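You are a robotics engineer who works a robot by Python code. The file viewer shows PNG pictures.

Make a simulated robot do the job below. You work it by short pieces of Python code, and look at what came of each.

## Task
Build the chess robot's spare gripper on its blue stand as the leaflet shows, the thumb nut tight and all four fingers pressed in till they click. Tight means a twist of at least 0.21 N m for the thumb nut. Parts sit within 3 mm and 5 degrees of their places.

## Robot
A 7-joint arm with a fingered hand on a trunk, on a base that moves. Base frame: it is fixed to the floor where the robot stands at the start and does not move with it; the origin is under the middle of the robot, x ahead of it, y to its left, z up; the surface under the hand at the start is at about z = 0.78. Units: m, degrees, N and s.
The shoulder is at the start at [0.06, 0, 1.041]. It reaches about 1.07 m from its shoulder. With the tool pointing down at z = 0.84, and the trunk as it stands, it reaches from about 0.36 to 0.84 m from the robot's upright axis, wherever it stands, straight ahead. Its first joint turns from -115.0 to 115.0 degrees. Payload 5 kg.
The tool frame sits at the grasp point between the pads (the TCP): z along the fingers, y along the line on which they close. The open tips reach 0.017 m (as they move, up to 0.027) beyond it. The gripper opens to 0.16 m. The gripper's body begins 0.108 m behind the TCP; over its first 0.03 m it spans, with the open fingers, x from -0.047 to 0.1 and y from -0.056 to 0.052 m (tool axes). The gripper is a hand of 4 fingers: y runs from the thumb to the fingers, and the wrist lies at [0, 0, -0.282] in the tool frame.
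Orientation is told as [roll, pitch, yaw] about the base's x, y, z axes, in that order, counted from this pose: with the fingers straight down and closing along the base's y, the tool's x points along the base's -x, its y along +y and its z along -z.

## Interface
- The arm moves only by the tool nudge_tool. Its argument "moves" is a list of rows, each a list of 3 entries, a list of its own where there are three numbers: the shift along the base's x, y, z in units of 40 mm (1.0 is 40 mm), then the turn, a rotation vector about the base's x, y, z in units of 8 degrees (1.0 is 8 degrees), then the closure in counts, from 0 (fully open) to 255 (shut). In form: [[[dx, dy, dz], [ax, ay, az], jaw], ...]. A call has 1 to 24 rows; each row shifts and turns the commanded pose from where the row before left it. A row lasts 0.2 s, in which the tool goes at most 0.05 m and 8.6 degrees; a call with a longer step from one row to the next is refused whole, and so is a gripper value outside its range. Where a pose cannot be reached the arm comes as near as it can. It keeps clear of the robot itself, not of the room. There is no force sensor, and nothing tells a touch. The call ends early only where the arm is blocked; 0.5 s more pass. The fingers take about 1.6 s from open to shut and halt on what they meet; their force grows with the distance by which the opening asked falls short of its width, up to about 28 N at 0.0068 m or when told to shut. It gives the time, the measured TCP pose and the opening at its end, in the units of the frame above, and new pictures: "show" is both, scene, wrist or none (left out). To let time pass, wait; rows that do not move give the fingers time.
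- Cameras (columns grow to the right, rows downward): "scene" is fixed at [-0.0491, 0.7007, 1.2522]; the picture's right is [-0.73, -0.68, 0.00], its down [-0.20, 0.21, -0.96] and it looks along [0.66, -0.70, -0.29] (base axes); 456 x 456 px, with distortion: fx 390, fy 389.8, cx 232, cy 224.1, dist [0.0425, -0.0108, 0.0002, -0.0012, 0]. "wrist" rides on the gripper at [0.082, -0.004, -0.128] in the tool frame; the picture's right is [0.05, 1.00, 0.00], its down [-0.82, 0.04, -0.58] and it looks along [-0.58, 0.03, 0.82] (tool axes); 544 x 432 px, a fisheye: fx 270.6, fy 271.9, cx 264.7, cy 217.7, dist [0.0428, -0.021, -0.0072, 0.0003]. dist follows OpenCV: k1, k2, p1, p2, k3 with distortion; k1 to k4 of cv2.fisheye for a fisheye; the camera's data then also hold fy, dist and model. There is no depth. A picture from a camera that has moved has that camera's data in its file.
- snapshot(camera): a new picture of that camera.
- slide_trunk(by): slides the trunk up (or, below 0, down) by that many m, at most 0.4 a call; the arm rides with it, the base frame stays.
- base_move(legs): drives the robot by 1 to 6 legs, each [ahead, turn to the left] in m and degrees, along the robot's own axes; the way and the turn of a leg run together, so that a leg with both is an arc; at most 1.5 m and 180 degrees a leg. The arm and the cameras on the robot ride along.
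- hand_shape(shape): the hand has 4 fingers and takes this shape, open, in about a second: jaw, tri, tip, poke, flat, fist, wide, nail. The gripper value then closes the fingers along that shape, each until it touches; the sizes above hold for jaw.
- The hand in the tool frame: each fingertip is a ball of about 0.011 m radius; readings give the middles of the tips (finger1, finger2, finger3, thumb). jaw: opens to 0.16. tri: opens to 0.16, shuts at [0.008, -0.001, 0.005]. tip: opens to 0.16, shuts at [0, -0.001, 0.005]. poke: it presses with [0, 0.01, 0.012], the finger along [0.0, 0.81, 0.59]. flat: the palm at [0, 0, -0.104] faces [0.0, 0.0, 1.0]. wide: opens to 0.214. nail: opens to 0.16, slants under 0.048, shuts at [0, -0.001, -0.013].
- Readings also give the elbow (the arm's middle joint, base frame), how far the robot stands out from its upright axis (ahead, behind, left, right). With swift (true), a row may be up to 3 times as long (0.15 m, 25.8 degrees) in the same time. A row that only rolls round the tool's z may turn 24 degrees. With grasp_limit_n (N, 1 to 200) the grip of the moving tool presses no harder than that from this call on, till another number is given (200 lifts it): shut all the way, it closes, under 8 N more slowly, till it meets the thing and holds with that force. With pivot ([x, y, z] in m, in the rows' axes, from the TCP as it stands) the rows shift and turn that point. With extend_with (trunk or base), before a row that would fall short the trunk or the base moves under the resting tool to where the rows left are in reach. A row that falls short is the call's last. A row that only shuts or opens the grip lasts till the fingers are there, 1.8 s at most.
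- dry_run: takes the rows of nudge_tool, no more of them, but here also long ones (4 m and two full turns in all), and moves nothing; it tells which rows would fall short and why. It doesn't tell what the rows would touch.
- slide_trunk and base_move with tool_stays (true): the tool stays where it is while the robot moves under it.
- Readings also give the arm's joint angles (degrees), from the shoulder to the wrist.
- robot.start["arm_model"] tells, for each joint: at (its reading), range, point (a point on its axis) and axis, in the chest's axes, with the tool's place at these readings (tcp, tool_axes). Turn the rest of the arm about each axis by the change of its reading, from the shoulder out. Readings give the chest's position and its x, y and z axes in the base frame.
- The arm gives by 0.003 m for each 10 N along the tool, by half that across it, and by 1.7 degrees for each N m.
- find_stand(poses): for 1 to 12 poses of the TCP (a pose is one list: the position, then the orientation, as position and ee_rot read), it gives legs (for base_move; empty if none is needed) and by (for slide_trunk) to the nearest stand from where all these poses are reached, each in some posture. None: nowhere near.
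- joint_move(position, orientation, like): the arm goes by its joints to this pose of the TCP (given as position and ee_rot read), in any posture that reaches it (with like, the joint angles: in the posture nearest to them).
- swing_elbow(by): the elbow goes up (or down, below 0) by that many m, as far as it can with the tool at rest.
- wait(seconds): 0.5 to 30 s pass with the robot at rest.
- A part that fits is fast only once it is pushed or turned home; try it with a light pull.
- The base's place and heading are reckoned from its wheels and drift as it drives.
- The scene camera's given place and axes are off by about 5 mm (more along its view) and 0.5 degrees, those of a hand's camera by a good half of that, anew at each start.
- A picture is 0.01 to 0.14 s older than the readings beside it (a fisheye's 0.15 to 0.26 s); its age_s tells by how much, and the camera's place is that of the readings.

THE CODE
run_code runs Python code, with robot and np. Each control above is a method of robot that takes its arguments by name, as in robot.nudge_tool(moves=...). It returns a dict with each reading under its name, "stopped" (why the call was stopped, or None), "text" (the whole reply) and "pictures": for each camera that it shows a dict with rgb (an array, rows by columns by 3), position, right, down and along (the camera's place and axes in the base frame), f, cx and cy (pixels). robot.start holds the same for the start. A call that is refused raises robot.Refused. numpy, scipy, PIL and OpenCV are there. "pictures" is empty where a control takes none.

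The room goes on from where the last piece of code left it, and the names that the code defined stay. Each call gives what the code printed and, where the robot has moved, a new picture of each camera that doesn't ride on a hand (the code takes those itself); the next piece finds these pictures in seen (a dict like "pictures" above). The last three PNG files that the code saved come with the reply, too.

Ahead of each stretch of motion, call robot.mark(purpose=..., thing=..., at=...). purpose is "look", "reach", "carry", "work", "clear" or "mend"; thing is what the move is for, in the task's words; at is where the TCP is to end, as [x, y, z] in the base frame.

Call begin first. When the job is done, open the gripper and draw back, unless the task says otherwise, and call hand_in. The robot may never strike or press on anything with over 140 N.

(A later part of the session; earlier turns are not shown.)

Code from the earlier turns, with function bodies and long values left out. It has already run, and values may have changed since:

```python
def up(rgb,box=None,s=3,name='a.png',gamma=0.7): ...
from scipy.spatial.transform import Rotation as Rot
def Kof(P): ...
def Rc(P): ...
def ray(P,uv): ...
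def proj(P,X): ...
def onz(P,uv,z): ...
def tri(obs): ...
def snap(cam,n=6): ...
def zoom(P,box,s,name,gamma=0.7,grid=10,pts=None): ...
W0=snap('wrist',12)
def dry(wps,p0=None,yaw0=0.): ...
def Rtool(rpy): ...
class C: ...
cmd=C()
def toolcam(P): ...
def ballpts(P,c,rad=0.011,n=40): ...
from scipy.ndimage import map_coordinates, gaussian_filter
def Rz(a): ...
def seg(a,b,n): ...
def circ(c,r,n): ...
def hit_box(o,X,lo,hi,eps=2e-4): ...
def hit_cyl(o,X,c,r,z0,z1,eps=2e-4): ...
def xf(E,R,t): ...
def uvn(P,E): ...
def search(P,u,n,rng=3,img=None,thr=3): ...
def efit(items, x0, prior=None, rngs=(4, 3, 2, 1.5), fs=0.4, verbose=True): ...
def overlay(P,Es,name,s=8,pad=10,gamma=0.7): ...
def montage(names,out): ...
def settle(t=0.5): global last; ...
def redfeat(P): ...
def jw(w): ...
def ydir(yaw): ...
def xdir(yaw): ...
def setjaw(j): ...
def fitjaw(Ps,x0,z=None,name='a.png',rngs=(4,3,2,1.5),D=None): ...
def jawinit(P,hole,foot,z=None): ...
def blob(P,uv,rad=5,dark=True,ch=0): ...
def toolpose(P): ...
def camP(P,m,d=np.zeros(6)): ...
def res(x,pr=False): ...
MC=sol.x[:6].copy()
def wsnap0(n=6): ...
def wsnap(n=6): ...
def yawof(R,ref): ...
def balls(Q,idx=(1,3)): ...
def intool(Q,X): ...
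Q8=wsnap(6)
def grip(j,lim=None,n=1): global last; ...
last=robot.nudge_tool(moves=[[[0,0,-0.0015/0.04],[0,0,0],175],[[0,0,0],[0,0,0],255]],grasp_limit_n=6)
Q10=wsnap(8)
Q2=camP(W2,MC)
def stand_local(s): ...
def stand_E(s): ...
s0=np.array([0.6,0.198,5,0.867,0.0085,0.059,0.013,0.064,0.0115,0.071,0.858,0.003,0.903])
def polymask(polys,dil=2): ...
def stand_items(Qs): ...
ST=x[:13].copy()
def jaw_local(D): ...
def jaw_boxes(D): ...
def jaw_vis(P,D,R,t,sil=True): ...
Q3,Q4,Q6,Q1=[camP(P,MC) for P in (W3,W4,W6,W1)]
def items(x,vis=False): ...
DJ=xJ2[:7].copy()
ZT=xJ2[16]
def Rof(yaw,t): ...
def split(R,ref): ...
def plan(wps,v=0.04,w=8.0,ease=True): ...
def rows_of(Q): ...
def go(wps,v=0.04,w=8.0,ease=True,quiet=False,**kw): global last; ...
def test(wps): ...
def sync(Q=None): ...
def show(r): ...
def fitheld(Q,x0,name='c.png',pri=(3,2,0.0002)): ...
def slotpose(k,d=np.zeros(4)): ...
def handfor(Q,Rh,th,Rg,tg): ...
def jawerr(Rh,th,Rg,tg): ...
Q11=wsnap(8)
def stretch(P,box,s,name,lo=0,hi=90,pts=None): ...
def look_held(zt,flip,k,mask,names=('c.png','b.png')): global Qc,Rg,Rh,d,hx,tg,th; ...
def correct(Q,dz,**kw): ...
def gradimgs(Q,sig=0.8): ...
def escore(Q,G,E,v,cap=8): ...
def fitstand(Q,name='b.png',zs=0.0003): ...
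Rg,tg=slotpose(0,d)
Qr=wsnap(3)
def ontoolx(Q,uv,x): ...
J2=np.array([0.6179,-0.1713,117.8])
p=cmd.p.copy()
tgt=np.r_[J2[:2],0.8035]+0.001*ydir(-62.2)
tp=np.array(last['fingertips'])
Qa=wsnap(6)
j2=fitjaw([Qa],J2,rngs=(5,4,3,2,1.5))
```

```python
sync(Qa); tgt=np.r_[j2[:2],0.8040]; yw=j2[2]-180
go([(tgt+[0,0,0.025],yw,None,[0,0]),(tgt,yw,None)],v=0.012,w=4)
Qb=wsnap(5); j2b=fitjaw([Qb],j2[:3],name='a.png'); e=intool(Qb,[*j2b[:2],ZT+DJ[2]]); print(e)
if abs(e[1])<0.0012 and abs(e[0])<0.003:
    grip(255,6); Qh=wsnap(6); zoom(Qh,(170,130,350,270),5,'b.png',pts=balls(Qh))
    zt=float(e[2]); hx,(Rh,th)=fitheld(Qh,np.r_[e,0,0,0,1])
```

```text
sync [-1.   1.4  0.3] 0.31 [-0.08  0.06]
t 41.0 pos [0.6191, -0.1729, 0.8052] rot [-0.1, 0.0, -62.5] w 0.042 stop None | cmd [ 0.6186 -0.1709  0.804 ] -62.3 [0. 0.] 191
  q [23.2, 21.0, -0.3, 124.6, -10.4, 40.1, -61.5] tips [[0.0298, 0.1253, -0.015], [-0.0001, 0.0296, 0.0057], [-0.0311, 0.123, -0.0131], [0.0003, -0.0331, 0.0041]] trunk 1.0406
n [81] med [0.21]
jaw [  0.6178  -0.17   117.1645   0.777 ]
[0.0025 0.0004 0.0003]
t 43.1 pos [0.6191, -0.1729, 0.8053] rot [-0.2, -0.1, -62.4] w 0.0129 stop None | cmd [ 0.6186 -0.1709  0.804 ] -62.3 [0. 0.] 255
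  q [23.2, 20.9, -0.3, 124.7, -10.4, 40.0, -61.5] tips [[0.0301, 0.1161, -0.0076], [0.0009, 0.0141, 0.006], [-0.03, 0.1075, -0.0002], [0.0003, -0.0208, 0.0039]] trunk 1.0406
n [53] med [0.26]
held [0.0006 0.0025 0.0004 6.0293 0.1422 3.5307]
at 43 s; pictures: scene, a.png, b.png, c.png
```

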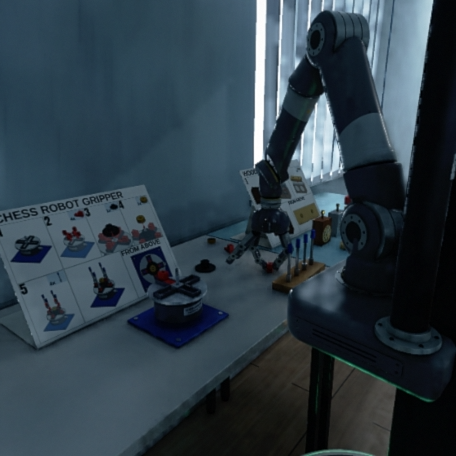

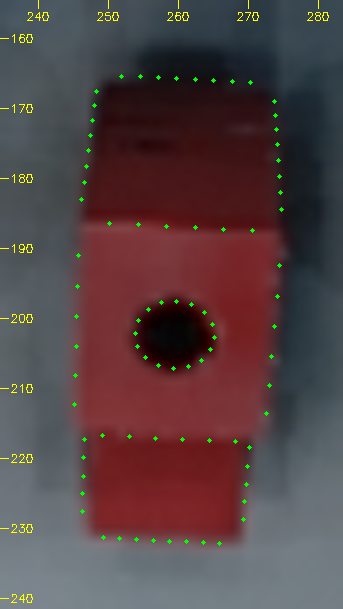

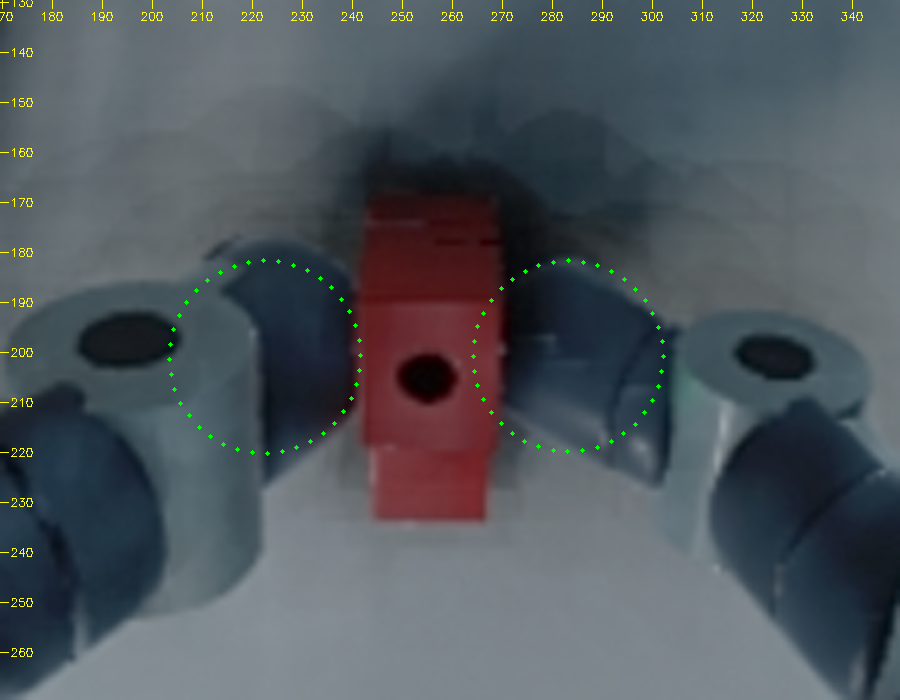

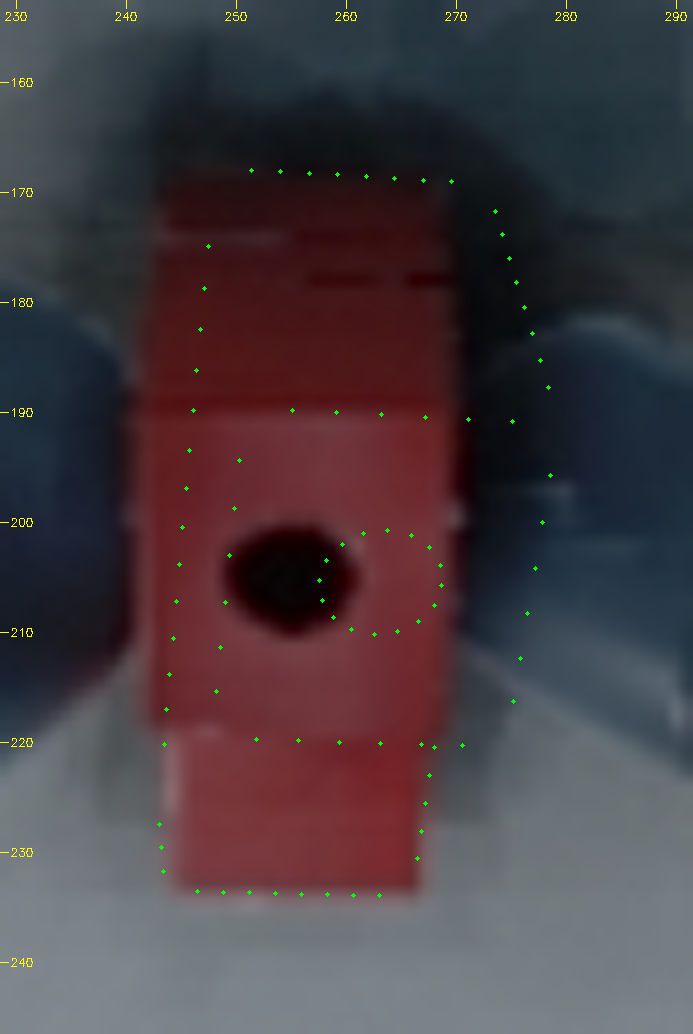

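```python
def ontoolz(Q,uv,z):
    o=intool(Q,Q['position']); dd=ray(Q,uv)@Q['tR']; return o+dd*((z-o[2])/dd[:,2])[:,None]
def heldinit(Q,zt,flip,guess=(257,205),name='c.png',rot=(0,0,0)):
    im=gaussian_filter(Q['rgb'][...,0],2.5); x0,y0=guess; sub=im[y0-8:y0+9,x0-7:x0+8]; i,j=np.unravel_index(sub.argmin(),sub.shape)
    uv=blob(Q,(x0-7+j,y0-8+i),9); e=ontoolz(Q,[uv],zt)[0]; Rn=np.diag([1.,-1,-1]) if flip else np.diag([-1.,1,-1])
    Qq={k:v for k,v in Q.items() if k!='mask'}; G=gradimgs(Qq); best=(-1,None)
    for rx in np.arange(-6,6.1,1.5):
        for ry in (-3,0,3):
            for rz in np.arange(-4,4.1,1):
                R=Q['tR']@Rot.from_rotvec(np.radians([rx,ry,rz])).as_matrix()@Rn; t=Q['tp']+Q['tR']@e-R@[0,0,DJ[2]]
                s=escore(Qq,G,xf(jaw_local(DJ),R,t),jaw_vis(Qq,DJ,R,t))
                if s>best[0]: best=(s,(rx,ry,rz))
    return fitheld(Q,np.r_[e,best[1],flip],name=name)
hx,(Rh,th)=heldinit(Qh,zt,1,name=None)
Rg,tg=slotpose(1); sync(Qh); cmd.yaw=cmd.yaw
p,y,t=handfor(Qh,Rh,th,Rg,tg+[0,0,0.008]); print(p,y,t)
robot.mark(purpose='carry',thing='red jaw 2',at=[float(a) for a in p-[0,0,0.017]])
p0=cmd.p.copy()
go([(p0+[0,0,0.016],None,None)],v=0.008,ease=False,quiet=True,grasp_limit_n=9)
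go([(p0+[0.004,0.005,0.10],None,None),([0.62,-0.10,0.95],-67,None),(p+[0,-0.03,0.05],y,None,t),(p+[0,0,0.03],y,None,t)],v=0.04,quiet=True)
go([(p,y,None,t)],v=0.012)
Qc=wsnap(8); Qc['mask']=Q10['mask']; hx,(Rh,th)=heldinit(Qc,zt,1); d=fitstand(Qc); Rg,tg=slotpose(1,d); jawerr(Rh,th,Rg,tg)
```

```text
n [98] med [0.23]
held [ 0.0006 -0.0019  0.0003 -1.0509  0.2872 -3.3376]
sync [ 0.  -1.6  1.1] -0.21 [-0.1   0.13]
[0.5971 0.2452 0.9026] -88.29083378714881 [-0.3485  1.032 ]
t 48.5 pos [0.5977, 0.2452, 0.9017] rot [-1.0, -0.6, -88.1] w 0.0125 stop None | cmd [0.5971 0.2452 0.9026] -88.3 [-0.3  1. ] 255
  q [-12.9, 14.2, 22.9, 117.4, -23.0, 59.4, 21.9] tips [[0.0303, 0.0947, 0.0055], [0.0009, 0.0141, 0.006], [-0.0305, 0.105, -0.0001], [0.0, -0.0204, 0.004]] trunk 1.0406
n [80] med [0.28]
held [ 0.0008 -0.0015 -0.      1.9037  1.3393 -0.9246]
n [115] med [0.36]
stand shift [ 0.0007 -0.001  -0.0007 -0.2891] grid 0.0005 -0.001
jaw in slot frame: post [1.79 1.05 8.03] toe [1.81 2.35 7.55] rot [ 2.83 -0.82 -2.08]
at 48 s; pictures: scene, c.png, b.png
```

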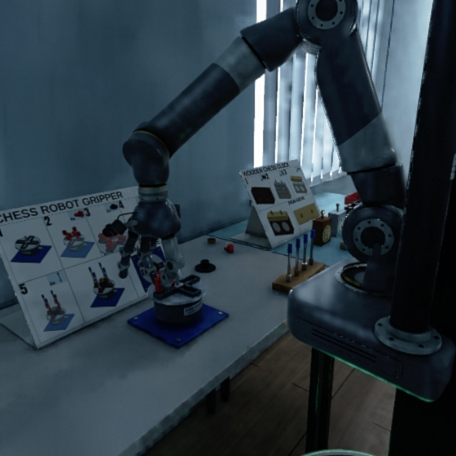

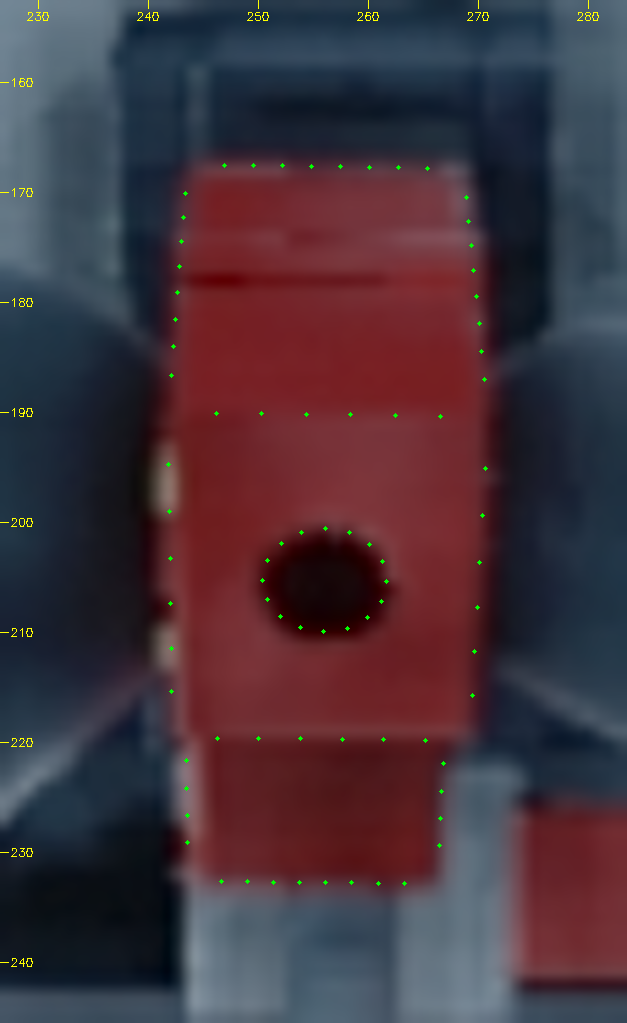

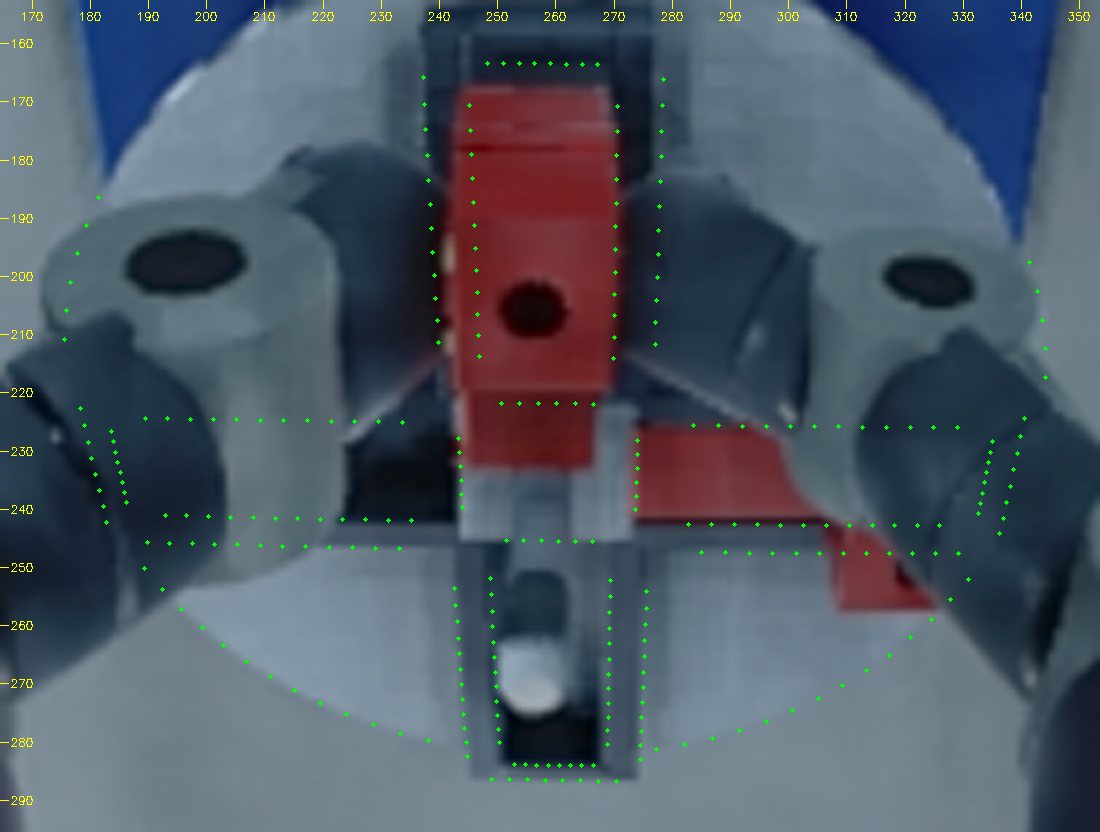

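```python
Qs=[Q2,Q10,Q11,Qc]; it=stand_items(Qs); s1=ST.copy(); s1[6]=0.0131
x,sd=efit(it,np.r_[s1,0.0005,-0.0003,0.0006,-0.0005,0.0003,-0.0006,0.0005,0,-0.0006,d[:3]],prior=lambda x:np.r_[x[13:]/0.0007,(x[11:13]-s0[11:13])/0.001],rngs=(1.5,1.2,1.2)); print(x[:13],x[13:].reshape(-1,3))
ST=x[:13].copy(); RP=(ST[5]+ST[8])/2+(DJ[3]-DJ[0])/2
d=fitstand(Qc,None); Rg,tg=slotpose(1,d); jawerr(Rh,th,Rg,tg)
correct(Qc,0.0018,v=0.003,w=1.5)
look_held(zt,1,1,Q10['mask'])
```

```text
n [198, 103, 122, 109] med [0.1, 0.19, 0.16, 0.26]
[0.5996 0.1974 4.9463 0.8667 0.0084 0.0589 0.0133 0.0623 0.0117 0.0684
 0.8565 0.003  0.903 ] [[ 0.0002 -0.0003  0.0012]
 [-0.0006  0.0008 -0.0001]
 [ 0.0002  0.0003 -0.0004]
 [ 0.0002 -0.0008 -0.0007]]
n [113] med [0.25]
stand shift [ 0.0003 -0.0006 -0.0004 -0.1137] grid -0.0 -0.0005
jaw in slot frame: post [1.75 0.76 7.87] toe [1.78 2.11 7.4 ] rot [ 2.83 -0.82 -2.15]
sync [ 0.6  0.1 -1. ] 0.07 [-0.28 -0.11]
t 49.4 pos [0.5982, 0.2435, 0.8949] rot [1.8, -0.8, -86.1] w 0.0125 stop None | cmd [0.5973 0.2441 0.8956] -86.1 [-1.2 -2. ] 255
  q [-13.6, 13.2, 23.0, 119.8, -23.9, 55.2, 23.6] tips [[0.0303, 0.0947, 0.0055], [0.0009, 0.0141, 0.006], [-0.0294, 0.105, -0.0001], [0.0, -0.0204, 0.004]] trunk 1.0406
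n [80] med [0.35]
held [ 0.0008 -0.0014  0.      1.921   1.4148 -1.2502]
n [122] med [0.26]
stand shift [ 0.0013  0.0005 -0.0003  0.0895] grid 0.0015 0.0005
jaw in slot frame: post [-0.07  0.67  1.48] toe [-0.07  0.63  1.09] rot [ 0.09 -0.64  0.06]
at 49 s; pictures: scene, c.png, b.png
```

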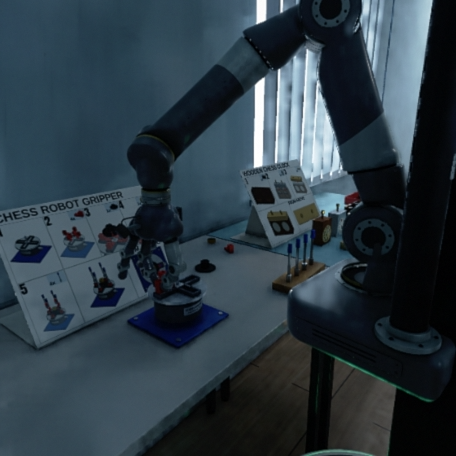

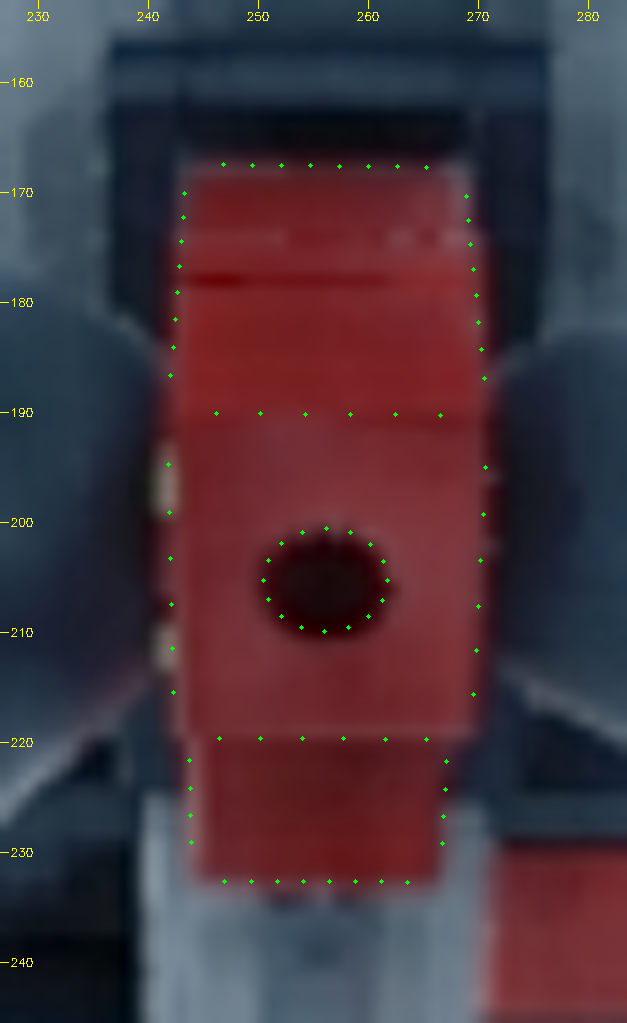

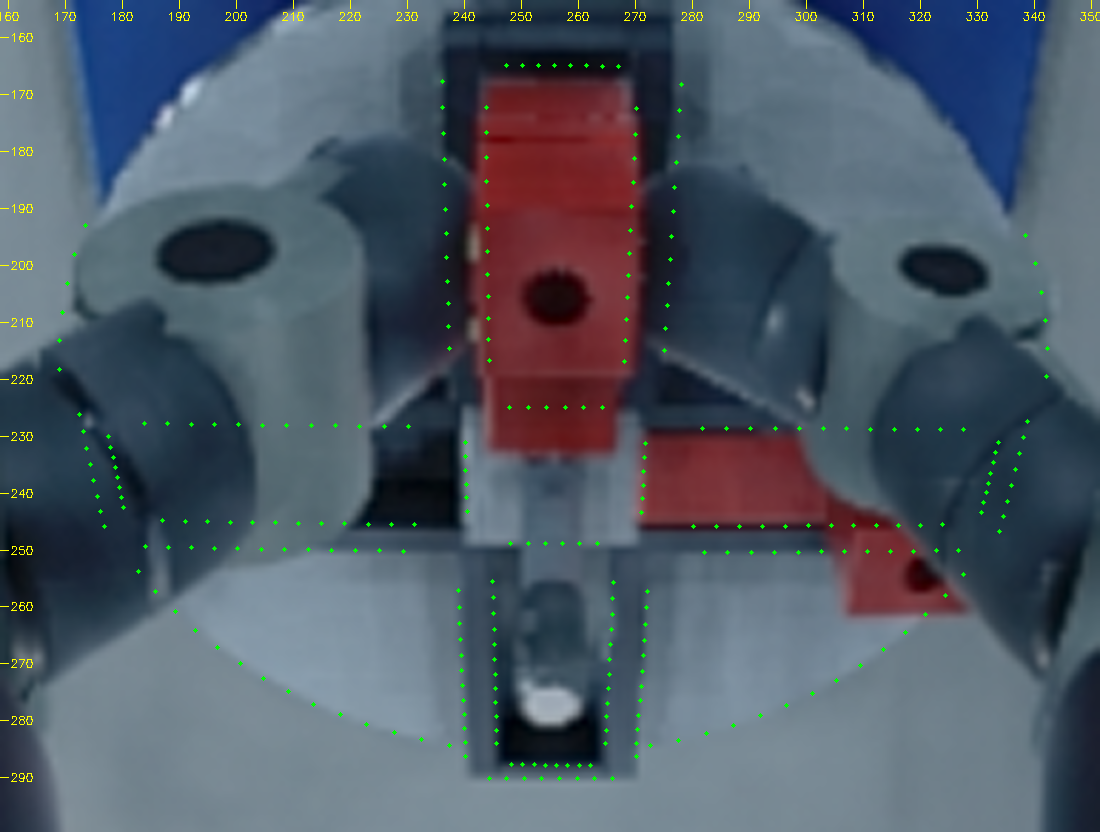

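```python
def insert_jaw(k,flip,depth=0.0092):
    e=Rg.T@(th-tg); mv=Rg@np.array([-0.6*e[0],-0.6*e[1],0])
    go([(cmd.p+mv+[0,0,-0.002],None,None),(cmd.p+mv+[0,0,-depth-e[2]],None,None)],v=0.0025,ease=False)
    look_held(zt,flip,k,Qc['mask'])
insert_jaw(1,1)
```

```text
t 50.7 pos [0.5975, 0.2432, 0.8863] rot [2.0, -0.8, -86.0] w 0.0125 stop None | cmd [0.5977 0.2441 0.885 ] -86.1 [-1.2 -2. ] 255
  q [-13.9, 14.1, 22.7, 120.4, -24.1, 53.4, 24.8] tips [[0.0303, 0.0947, 0.0055], [0.0009, 0.0141, 0.006], [-0.0294, 0.105, -0.0001], [0.0, -0.0204, 0.004]] trunk 1.0406
n [73] med [0.25]
held [ 0.0007 -0.0014  0.0002  2.3487 -0.3278 -0.4015]
n [143] med [0.16]
stand shift [ 0.0003 -0.0019  0.0003  0.1831] grid -0.0 -0.003
jaw in slot frame: post [ 0.38 -0.43 -8.77] toe [ 0.39  0.09 -8.05] rot [ 0.39  1.17 -0.85]
at 51 s; pictures: scene, c.png, b.png
```

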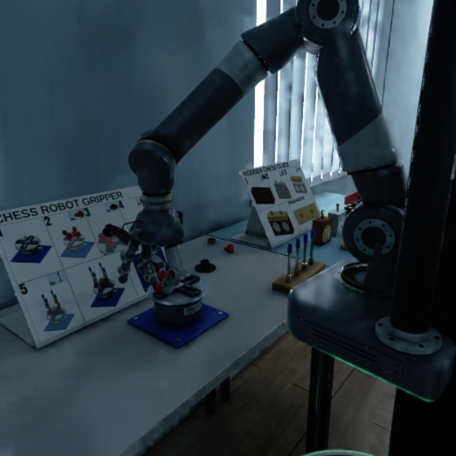

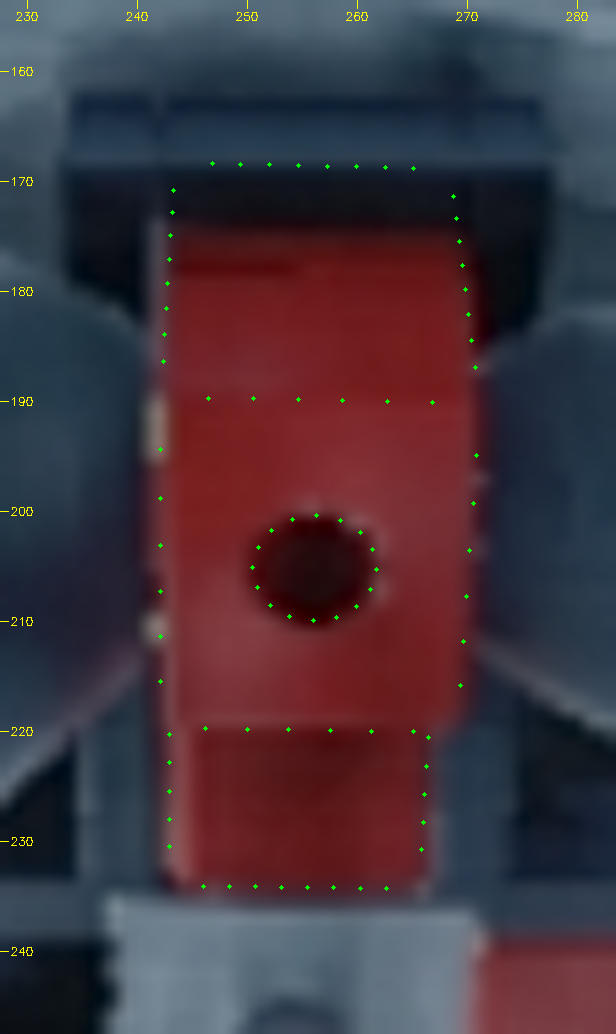

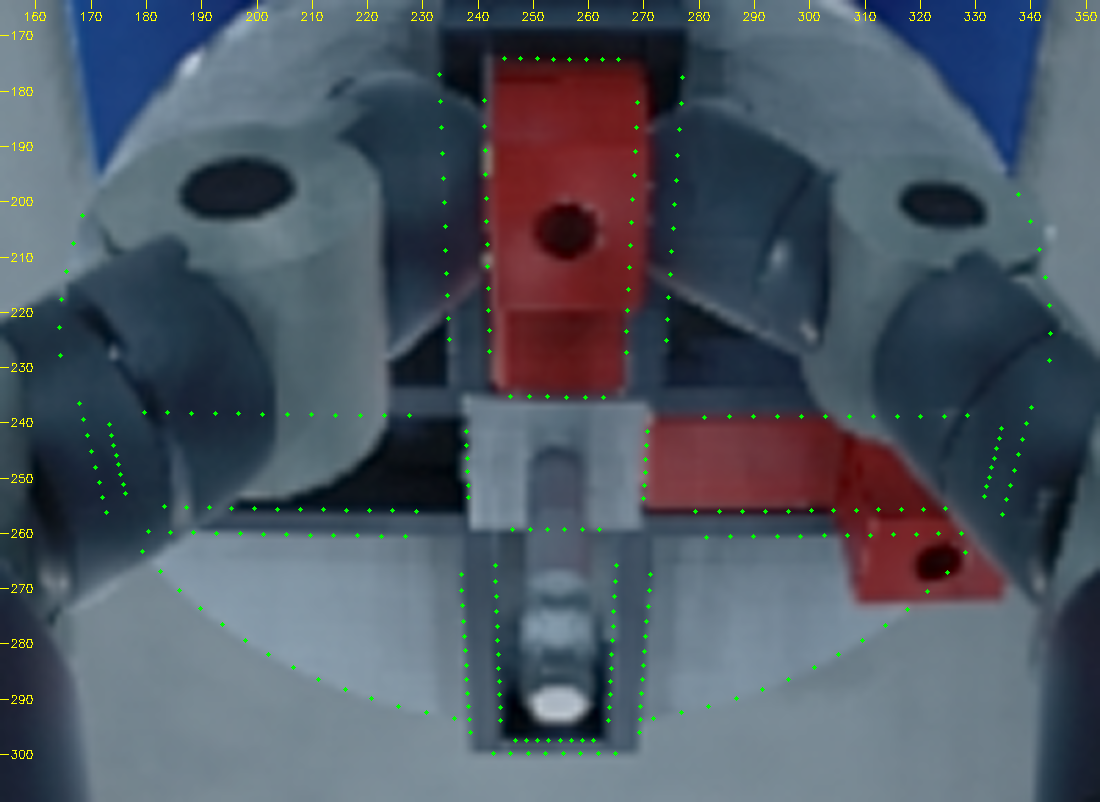

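```python
j3=fitjaw([Q1],jawinit(Q1,(323.8,248.8),(311,252)),rngs=(3,2,1.5),name=None); j3=fitjaw([Q1,Q8,Q4],j3[:3],rngs=(3,2,1.5),name='c.png')
robot.mark(purpose='clear',thing='red jaw 2',at=[0.597,0.243,0.93])
grip(jw(0.042)); Qr=wsnap(3); zoom(Qr,(150,130,370,310),4,'a.png'); sync(Qr)
yw=j3[2]-180; tgt=np.r_[j3[:2],0.804]; p=cmd.p.copy(); print(yw)
assert -70<yw<-10
robot.mark(purpose='reach',thing='red jaw 3',at=[float(a) for a in tgt])
go([(p+[0,0,0.03],None,None),([0.60,0.22,0.95],-84,None,[0,0]),([0.64,0.0,0.95],-70,None),([0.79,-0.185,0.90],yw,None),(tgt+[0,0,0.042],yw,None)],v=0.04,w=8.3)
tp=np.array(last['fingertips']); settle(); print('tips moved',np.abs(np.array(last['fingertips'])-tp).max(1))
Qa=wsnap(6); zoom(Qa,(0,0,544,432),2,'b.png',grid=20,pts=balls(Qa))
j3=fitjaw([Qa],j3[:3],rngs=(5,4,3,2,1.5),name='c.png'); print(intool(Qa,[*j3[:2],ZT+DJ[2]]))
zoom(Qr,(150,130,370,310),4,'a.png');zoom(Qa,(0,0,544,432),2,'b.png',grid=20,pts=balls(Qa))
```

```text
n [81] med [0.17]
jaw [  0.8163  -0.2091 159.2315   0.7773]
n [81, 86, 77] med [0.14, 0.36, 0.57]
jaw [  0.8166  -0.2094 159.7245   0.7772]
t 52.1 pos [0.597, 0.2448, 0.8845] rot [1.9, -0.8, -86.1] w 0.0428 stop None | cmd [0.5977 0.2441 0.885 ] -86.1 [-1.2 -2. ] 188
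  q [-13.9, 14.1, 22.7, 120.5, -24.1, 53.3, 24.8] tips [[0.0303, 0.1218, -0.0131], [-0.0006, 0.0316, 0.0059], [-0.0295, 0.124, -0.014], [-0.0002, -0.0338, 0.004]] trunk 1.0406
sync [-0.9  0.8 -0.5] -0.05 [0.5  0.03]
-20.275535914691602
t 56.0 pos [0.8185, -0.2094, 0.8462] rot [0.1, 0.0, -20.0] w 0.0425 stop None | cmd [ 0.8166 -0.2094  0.846 ] -20.3 [0. 0.] 188
  q [27.2, 40.5, 11.5, 83.5, -27.0, 66.7, -101.9] tips [[0.0303, 0.1253, -0.0153], [-0.0006, 0.0316, 0.0059], [-0.0295, 0.124, -0.014], [-0.0002, -0.0338, 0.004]] trunk 1.0416
t 56.5 pos [0.8184, -0.2089, 0.8463] rot [0.1, -0.1, -20.0] w 0.0425 stop None | cmd [ 0.8166 -0.2094  0.846 ] -20.3 [0. 0.] 188
  q [27.2, 40.4, 11.5, 83.8, -26.9, 66.4, -101.7] tips [[0.0303, 0.1253, -0.0153], [-0.0006, 0.0316, 0.0059], [-0.0295, 0.124, -0.014], [-0.0002, -0.0338, 0.004]] trunk 1.0416
tips moved [0. 0. 0. 0.]
n [83] med [0.17]
jaw [  0.8168  -0.2082 159.0597   0.7774]
[0.0015 0.0003 0.042 ]
at 56 s; pictures: scene, c.png, a.png, b.png
```

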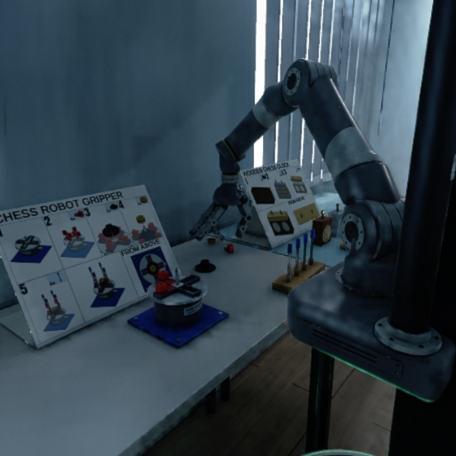

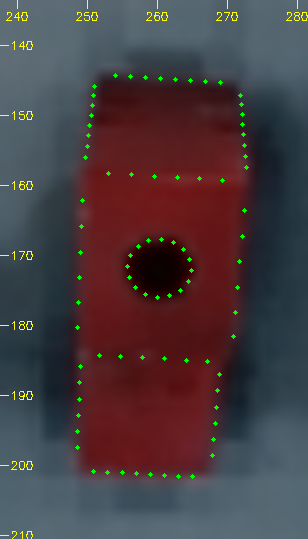

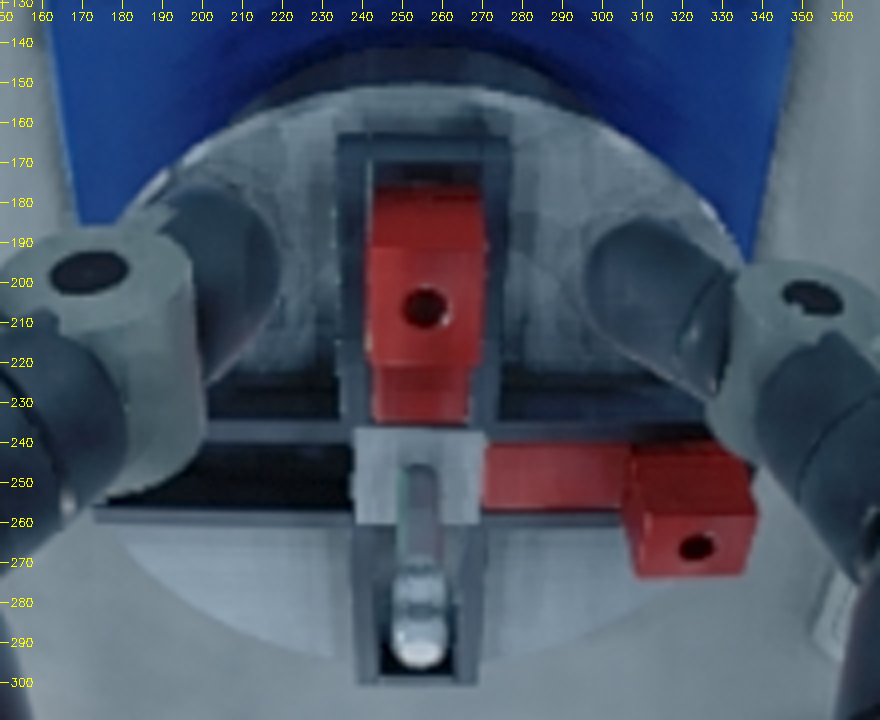

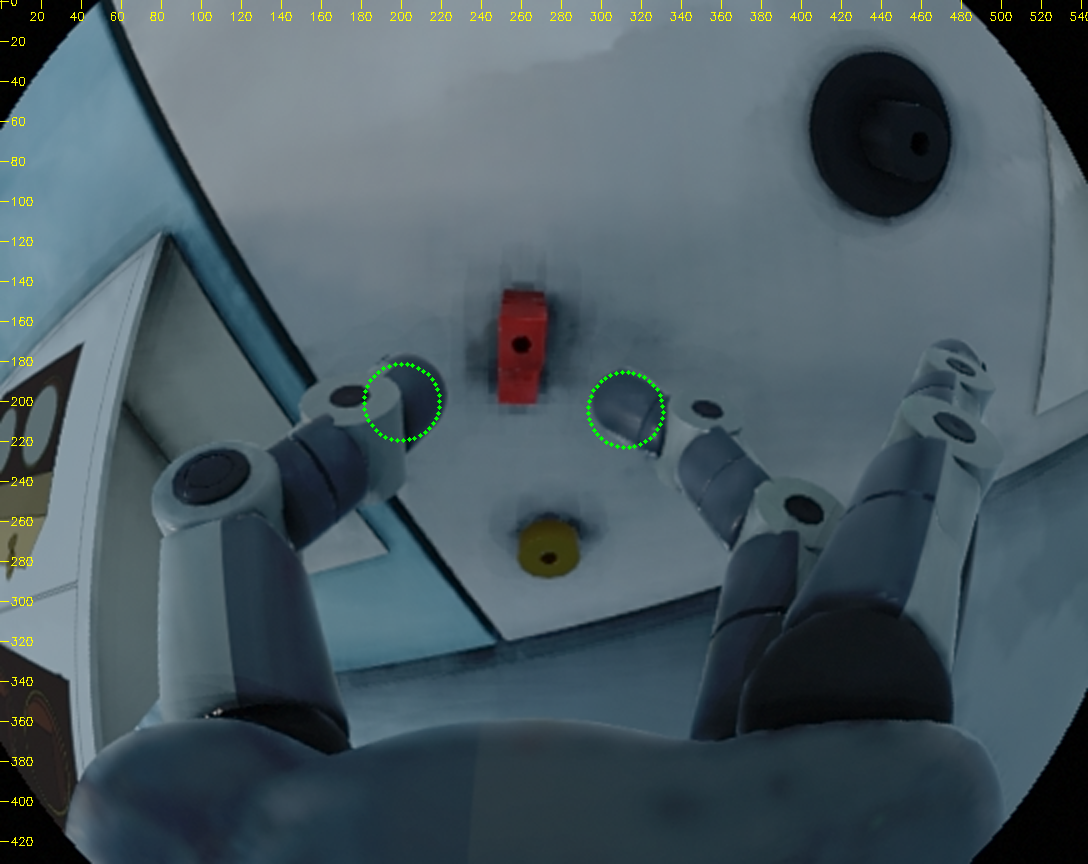

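```python
Qa3=Qa
def pick_jaw(Qa,j,flip,ylim=0.0013):
    global Qh,zt,hx,Rh,th,Qb
    sync(Qa); yw=j[2]-180*flip; yw+=360*round((cmd.yaw-yw)/360); tgt=np.r_[j[:2],0.8040]+0.0007*ydir(yw)
    go([(tgt+[0,0,0.025],yw,None,[0,0]),(tgt,yw,None)],v=0.012,w=4)
    Qb=wsnap(5); jb=fitjaw([Qb],j[:3],name='a.png',rngs=(5,4,3,2,1.5)); e=intool(Qb,[*jb[:2],ZT+DJ[2]]); print('post in tool',e)
    if abs(e[1]+0.0007)<ylim and abs(e[0])<0.0035 and e[2]<0.002:
        grip(255,6); Qh=wsnap(6); zoom(Qh,(170,130,350,270),5,'b.png',pts=balls(Qh))
        zt=float(e[2]); hx,(Rh,th)=heldinit(Qh,zt,flip); return True
    print('not closed'); return False
pick_jaw(Qa,j3,1)
```

```text
sync [1.4 0.3 0.7] 0.22 [ 0.1  -0.08]
t 57.9 pos [0.8152, -0.2085, 0.8059] rot [0.0, -0.4, -21.0] w 0.0425 stop None | cmd [ 0.817  -0.2076  0.804 ] -20.9 [0. 0.] 188
  q [26.9, 43.2, 11.0, 85.6, -26.0, 60.5, -98.2] tips [[0.0303, 0.1253, -0.0153], [-0.0006, 0.0316, 0.0059], [-0.0295, 0.124, -0.014], [-0.0002, -0.0338, 0.004]] trunk 1.0416
n [74] med [0.38]
jaw [  0.817   -0.2084 158.5281   0.7778]
post in tool [-0.001   0.0006  0.0007]
t 59.8 pos [0.8152, -0.2086, 0.8061] rot [0.0, -0.4, -21.0] w 0.0123 stop None | cmd [ 0.817  -0.2076  0.804 ] -20.9 [0. 0.] 255
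  q [26.9, 43.2, 11.0, 85.6, -26.0, 60.5, -98.2] tips [[0.0299, 0.1149, -0.0064], [-0.0004, 0.0152, 0.0061], [-0.0296, 0.1151, -0.0063], [-0.0001, -0.0195, 0.0042]] trunk 1.0416
n [81] med [0.29]
held [-0.001   0.0002  0.0005  1.7141 -0.1244 -0.407 ]
at 60 s; pictures: scene, a.png, b.png, c.png
```

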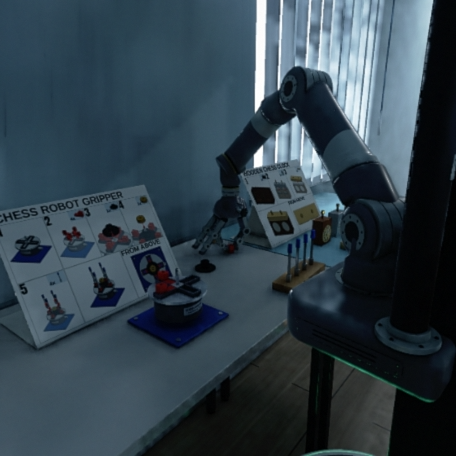

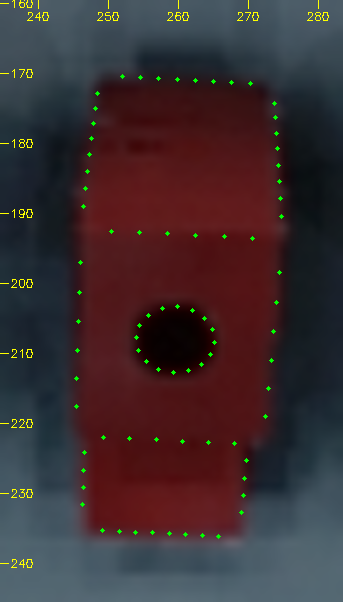

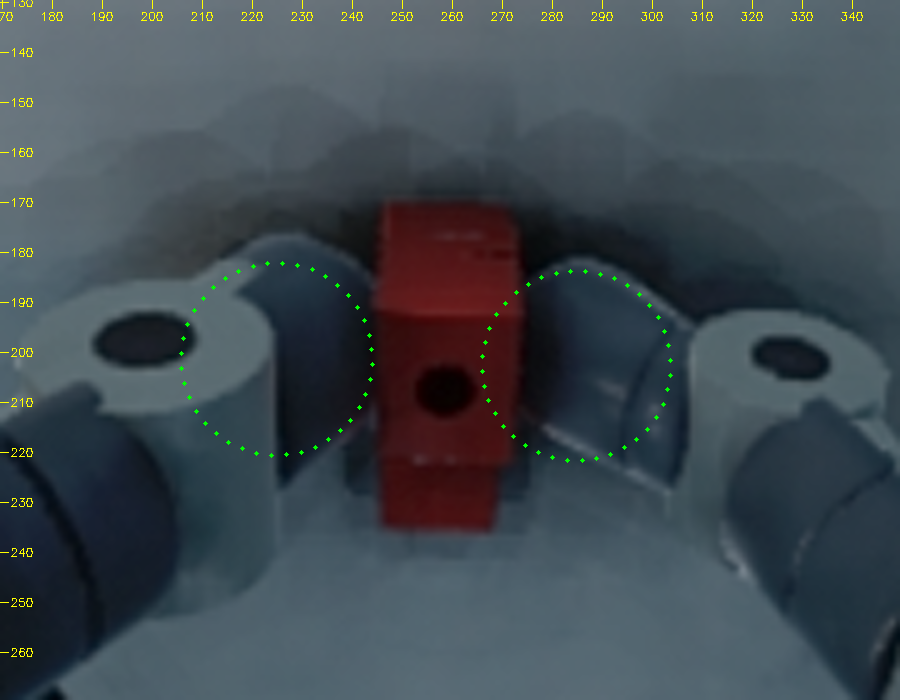

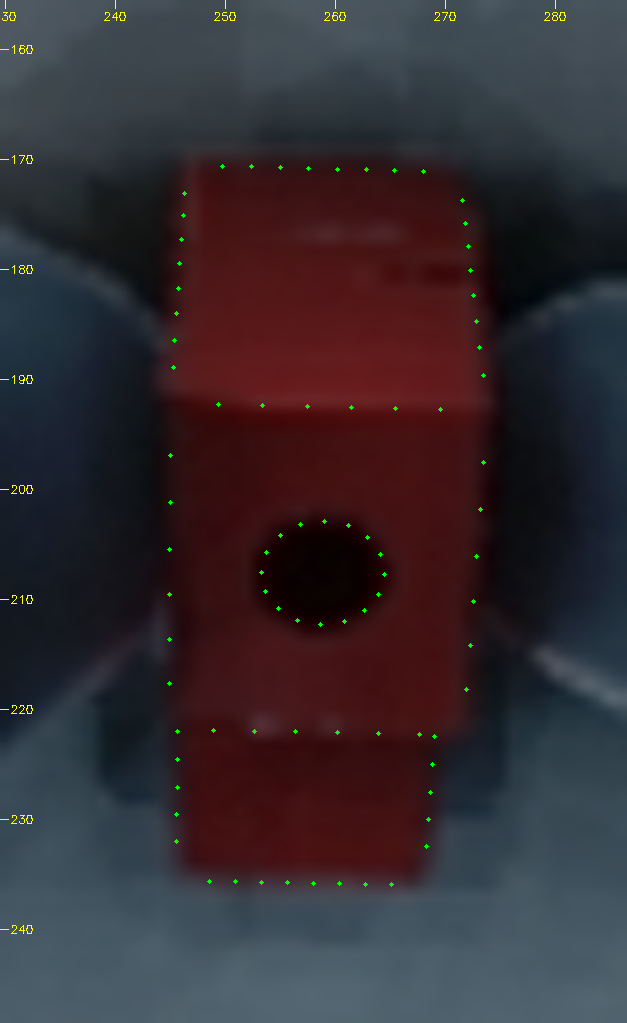

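```python
def heldpose(Q,x,flip):
    Rn=np.diag([1.,-1,-1]) if flip else np.diag([-1.,1,-1]); R=Q['tR']@Rot.from_rotvec(np.radians(x[3:6])).as_matrix()@Rn
    return R,Q['tp']+Q['tR']@x[:3]-R@np.array([0,0,DJ[2]])
zt=0.0003
Rh,th=heldpose(Qh,np.r_[hx[:2],zt,2.2,1.0,-0.2],1)
Rg,tg=slotpose(2); sync(Qh)
p,y,t=handfor(Qh,Rh,th,Rg,tg+[0,0,0.007]); print(p,y,t)
robot.mark(purpose='carry',thing='red jaw 3',at=[float(a) for a in p-[0,0,0.016]])
p0=cmd.p.copy()
go([(p0+[0,0,0.016],None,None)],v=0.008,ease=False,quiet=True,grasp_limit_n=9)
go([(p0+[-0.02,0.01,0.08],None,None),([0.70,-0.08,0.95],-10,None),(p+[0.002,-0.03,0.05],y,None,t),(p+[0,0,0.03],y,None,t)],v=0.04,quiet=True)
go([(p,y,None,t)],v=0.012)
Qc=wsnap(8); Qc['mask']=Q10['mask']; hx,(Rh,th)=heldinit(Qc,zt,1); d=fitstand(Qc); Rg,tg=slotpose(2,d); jawerr(Rh,th,Rg,tg)
```

```text
sync [-1.2 -1.1  1.5] -0.05 [-0.19 -0.34]
[0.5507 0.193  0.9015] 4.7462438118979895 [ 2.2766 -0.8106]
t 65.5 pos [0.5515, 0.1927, 0.8992] rot [2.1, -0.7, 4.5] w 0.0119 stop None | cmd [0.5507 0.193  0.9015] 4.7 [ 2.3 -0.8] 255
  q [5.0, 3.5, 35.3, 130.9, -14.5, 52.0, -77.5] tips [[0.0299, 0.1055, 0.0014], [-0.0004, 0.0152, 0.0061], [-0.0299, 0.0948, 0.0046], [-0.0002, -0.018, 0.0038]] trunk 1.0416
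n [80] med [0.22]
held [-0.0009  0.0009  0.0001  2.4991  1.1698 -0.1457]
n [109] med [0.18]
stand shift [-0.0005 -0.0007 -0.0007 -0.0477] grid -0.0005 -0.001
jaw in slot frame: post [-0.92 -0.28  6.27] toe [-0.92 -0.11  6.04] rot [ 0.42 -0.37 -0.27]
at 65 s; pictures: scene, c.png, b.png
```

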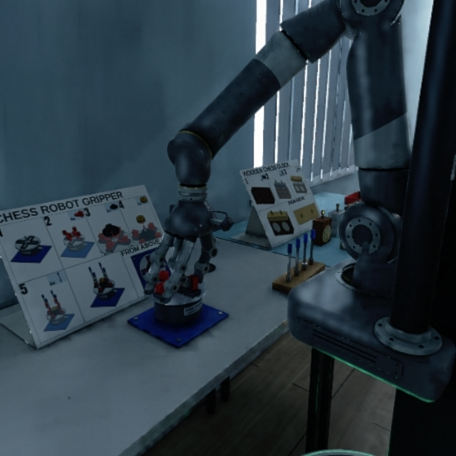

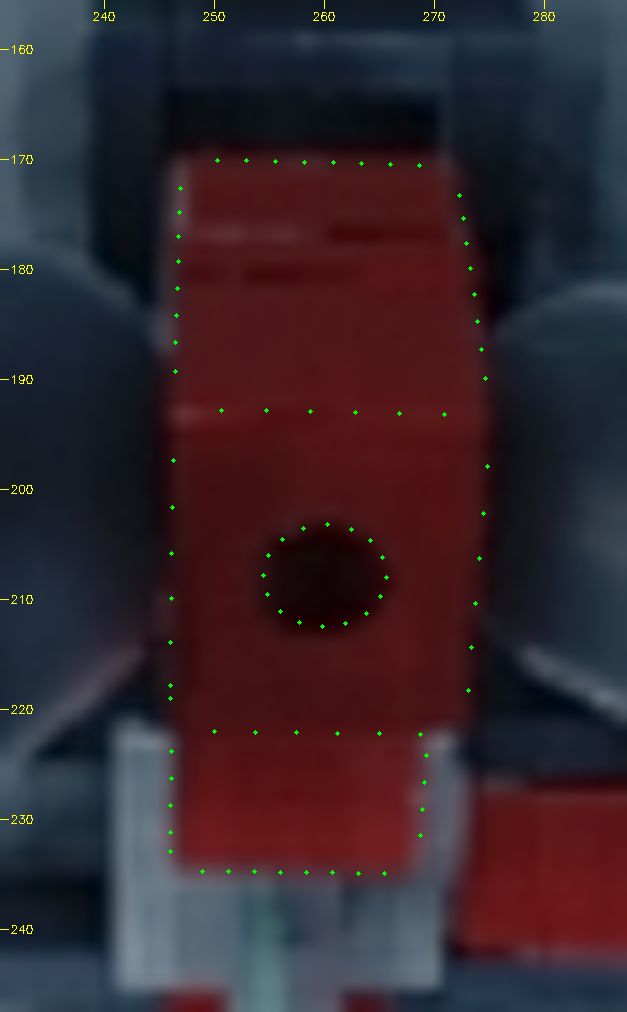

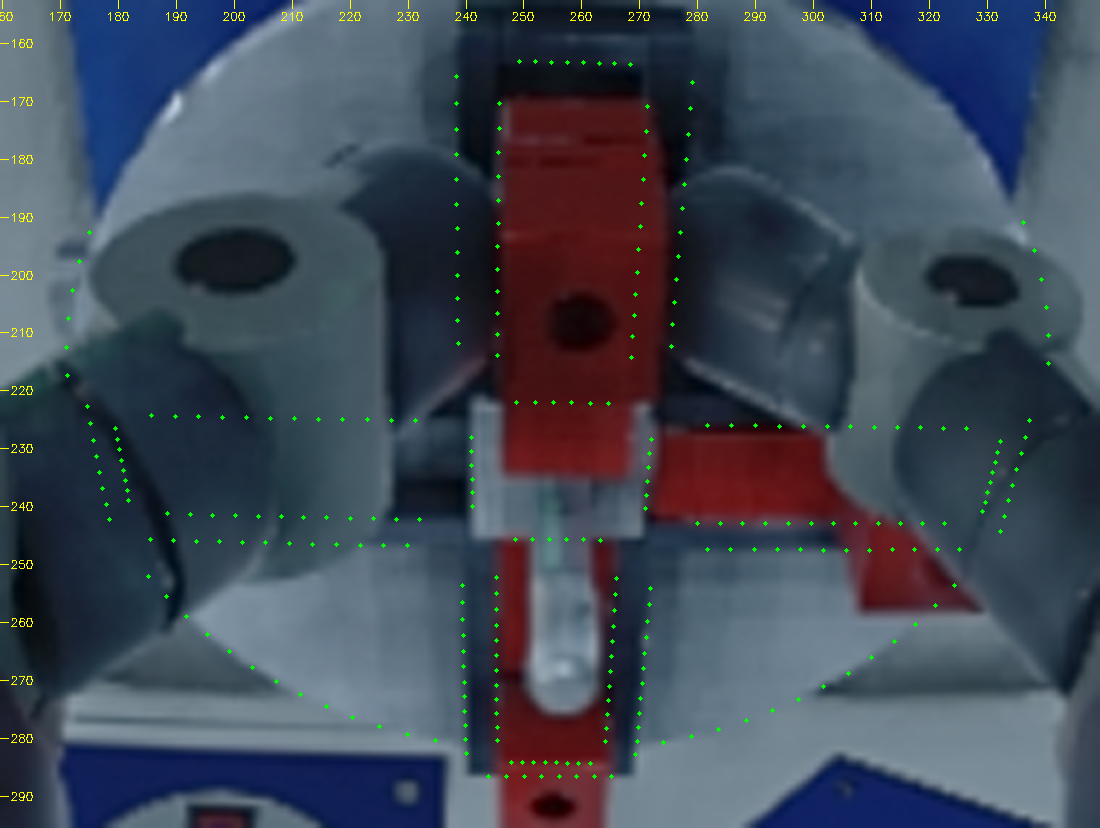

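```python
correct(Qc,0.0018,v=0.003,w=1.5)
look_held(zt,1,2,Q10['mask'],(None,'a.png'))
def centred():
    e=Rg.T@(th-tg); toe=Rg.T@(th+Rh@[-DJ[3],0,0]-tg); return abs(e[0])<0.0011 and abs(e[1])<0.0008 and abs(toe[1])<0.0009
if centred(): insert_jaw(2,1)
```

```text
sync [ 0.6 -0.7 -1.7] -0.27 [-0.14  0.18]
t 66.1 pos [0.5496, 0.1915, 0.8953] rot [2.3, -1.2, 5.2] w 0.0119 stop None | cmd [0.5503 0.1917 0.8954] 4.8 [ 2.6 -1. ] 255
  q [5.1, 3.6, 35.3, 131.8, -13.9, 50.4, -77.8] tips [[0.0299, 0.1055, 0.0014], [-0.0004, 0.0152, 0.0061], [-0.0299, 0.0948, 0.0046], [-0.0002, -0.018, 0.0038]] trunk 1.0416
n [80] med [0.25]
held [-0.0009  0.0008  0.0001  2.2782  1.2547 -0.2284]
n [118] med [0.37]
stand shift [-0.0015 -0.0016 -0.0004  0.113 ] grid -0.0015 -0.002
jaw in slot frame: post [-0.51 -0.41  1.34] toe [-0.51 -0.58  1.26] rot [-0.08 -0.12  0.28]
t 67.4 pos [0.5501, 0.1927, 0.886] rot [2.4, -1.3, 5.1] w 0.0122 stop None | cmd [0.55   0.1914 0.8848] 4.8 [ 2.6 -1. ] 255
  q [4.8, 4.8, 35.2, 132.4, -14.3, 48.3, -76.4] tips [[0.0299, 0.1055, 0.0014], [-0.0004, 0.0152, 0.0061], [-0.0299, 0.0948, 0.0046], [-0.0002, -0.018, 0.0038]] trunk 1.0417
n [79] med [0.15]
held [-0.0008  0.0008  0.0002  2.4549 -0.8298 -0.5147]
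n [137] med [0.23]
stand shift [ 0.0001 -0.0001  0.0002 -0.0518] grid 0.0005 -0.0005
jaw in slot frame: post [ 0.05  0.49 -8.44] toe [ 0.08  0.06 -7.11] rot [0.01 2.14 0.69]
at 67 s; pictures: scene, a.png, c.png, b.png
```

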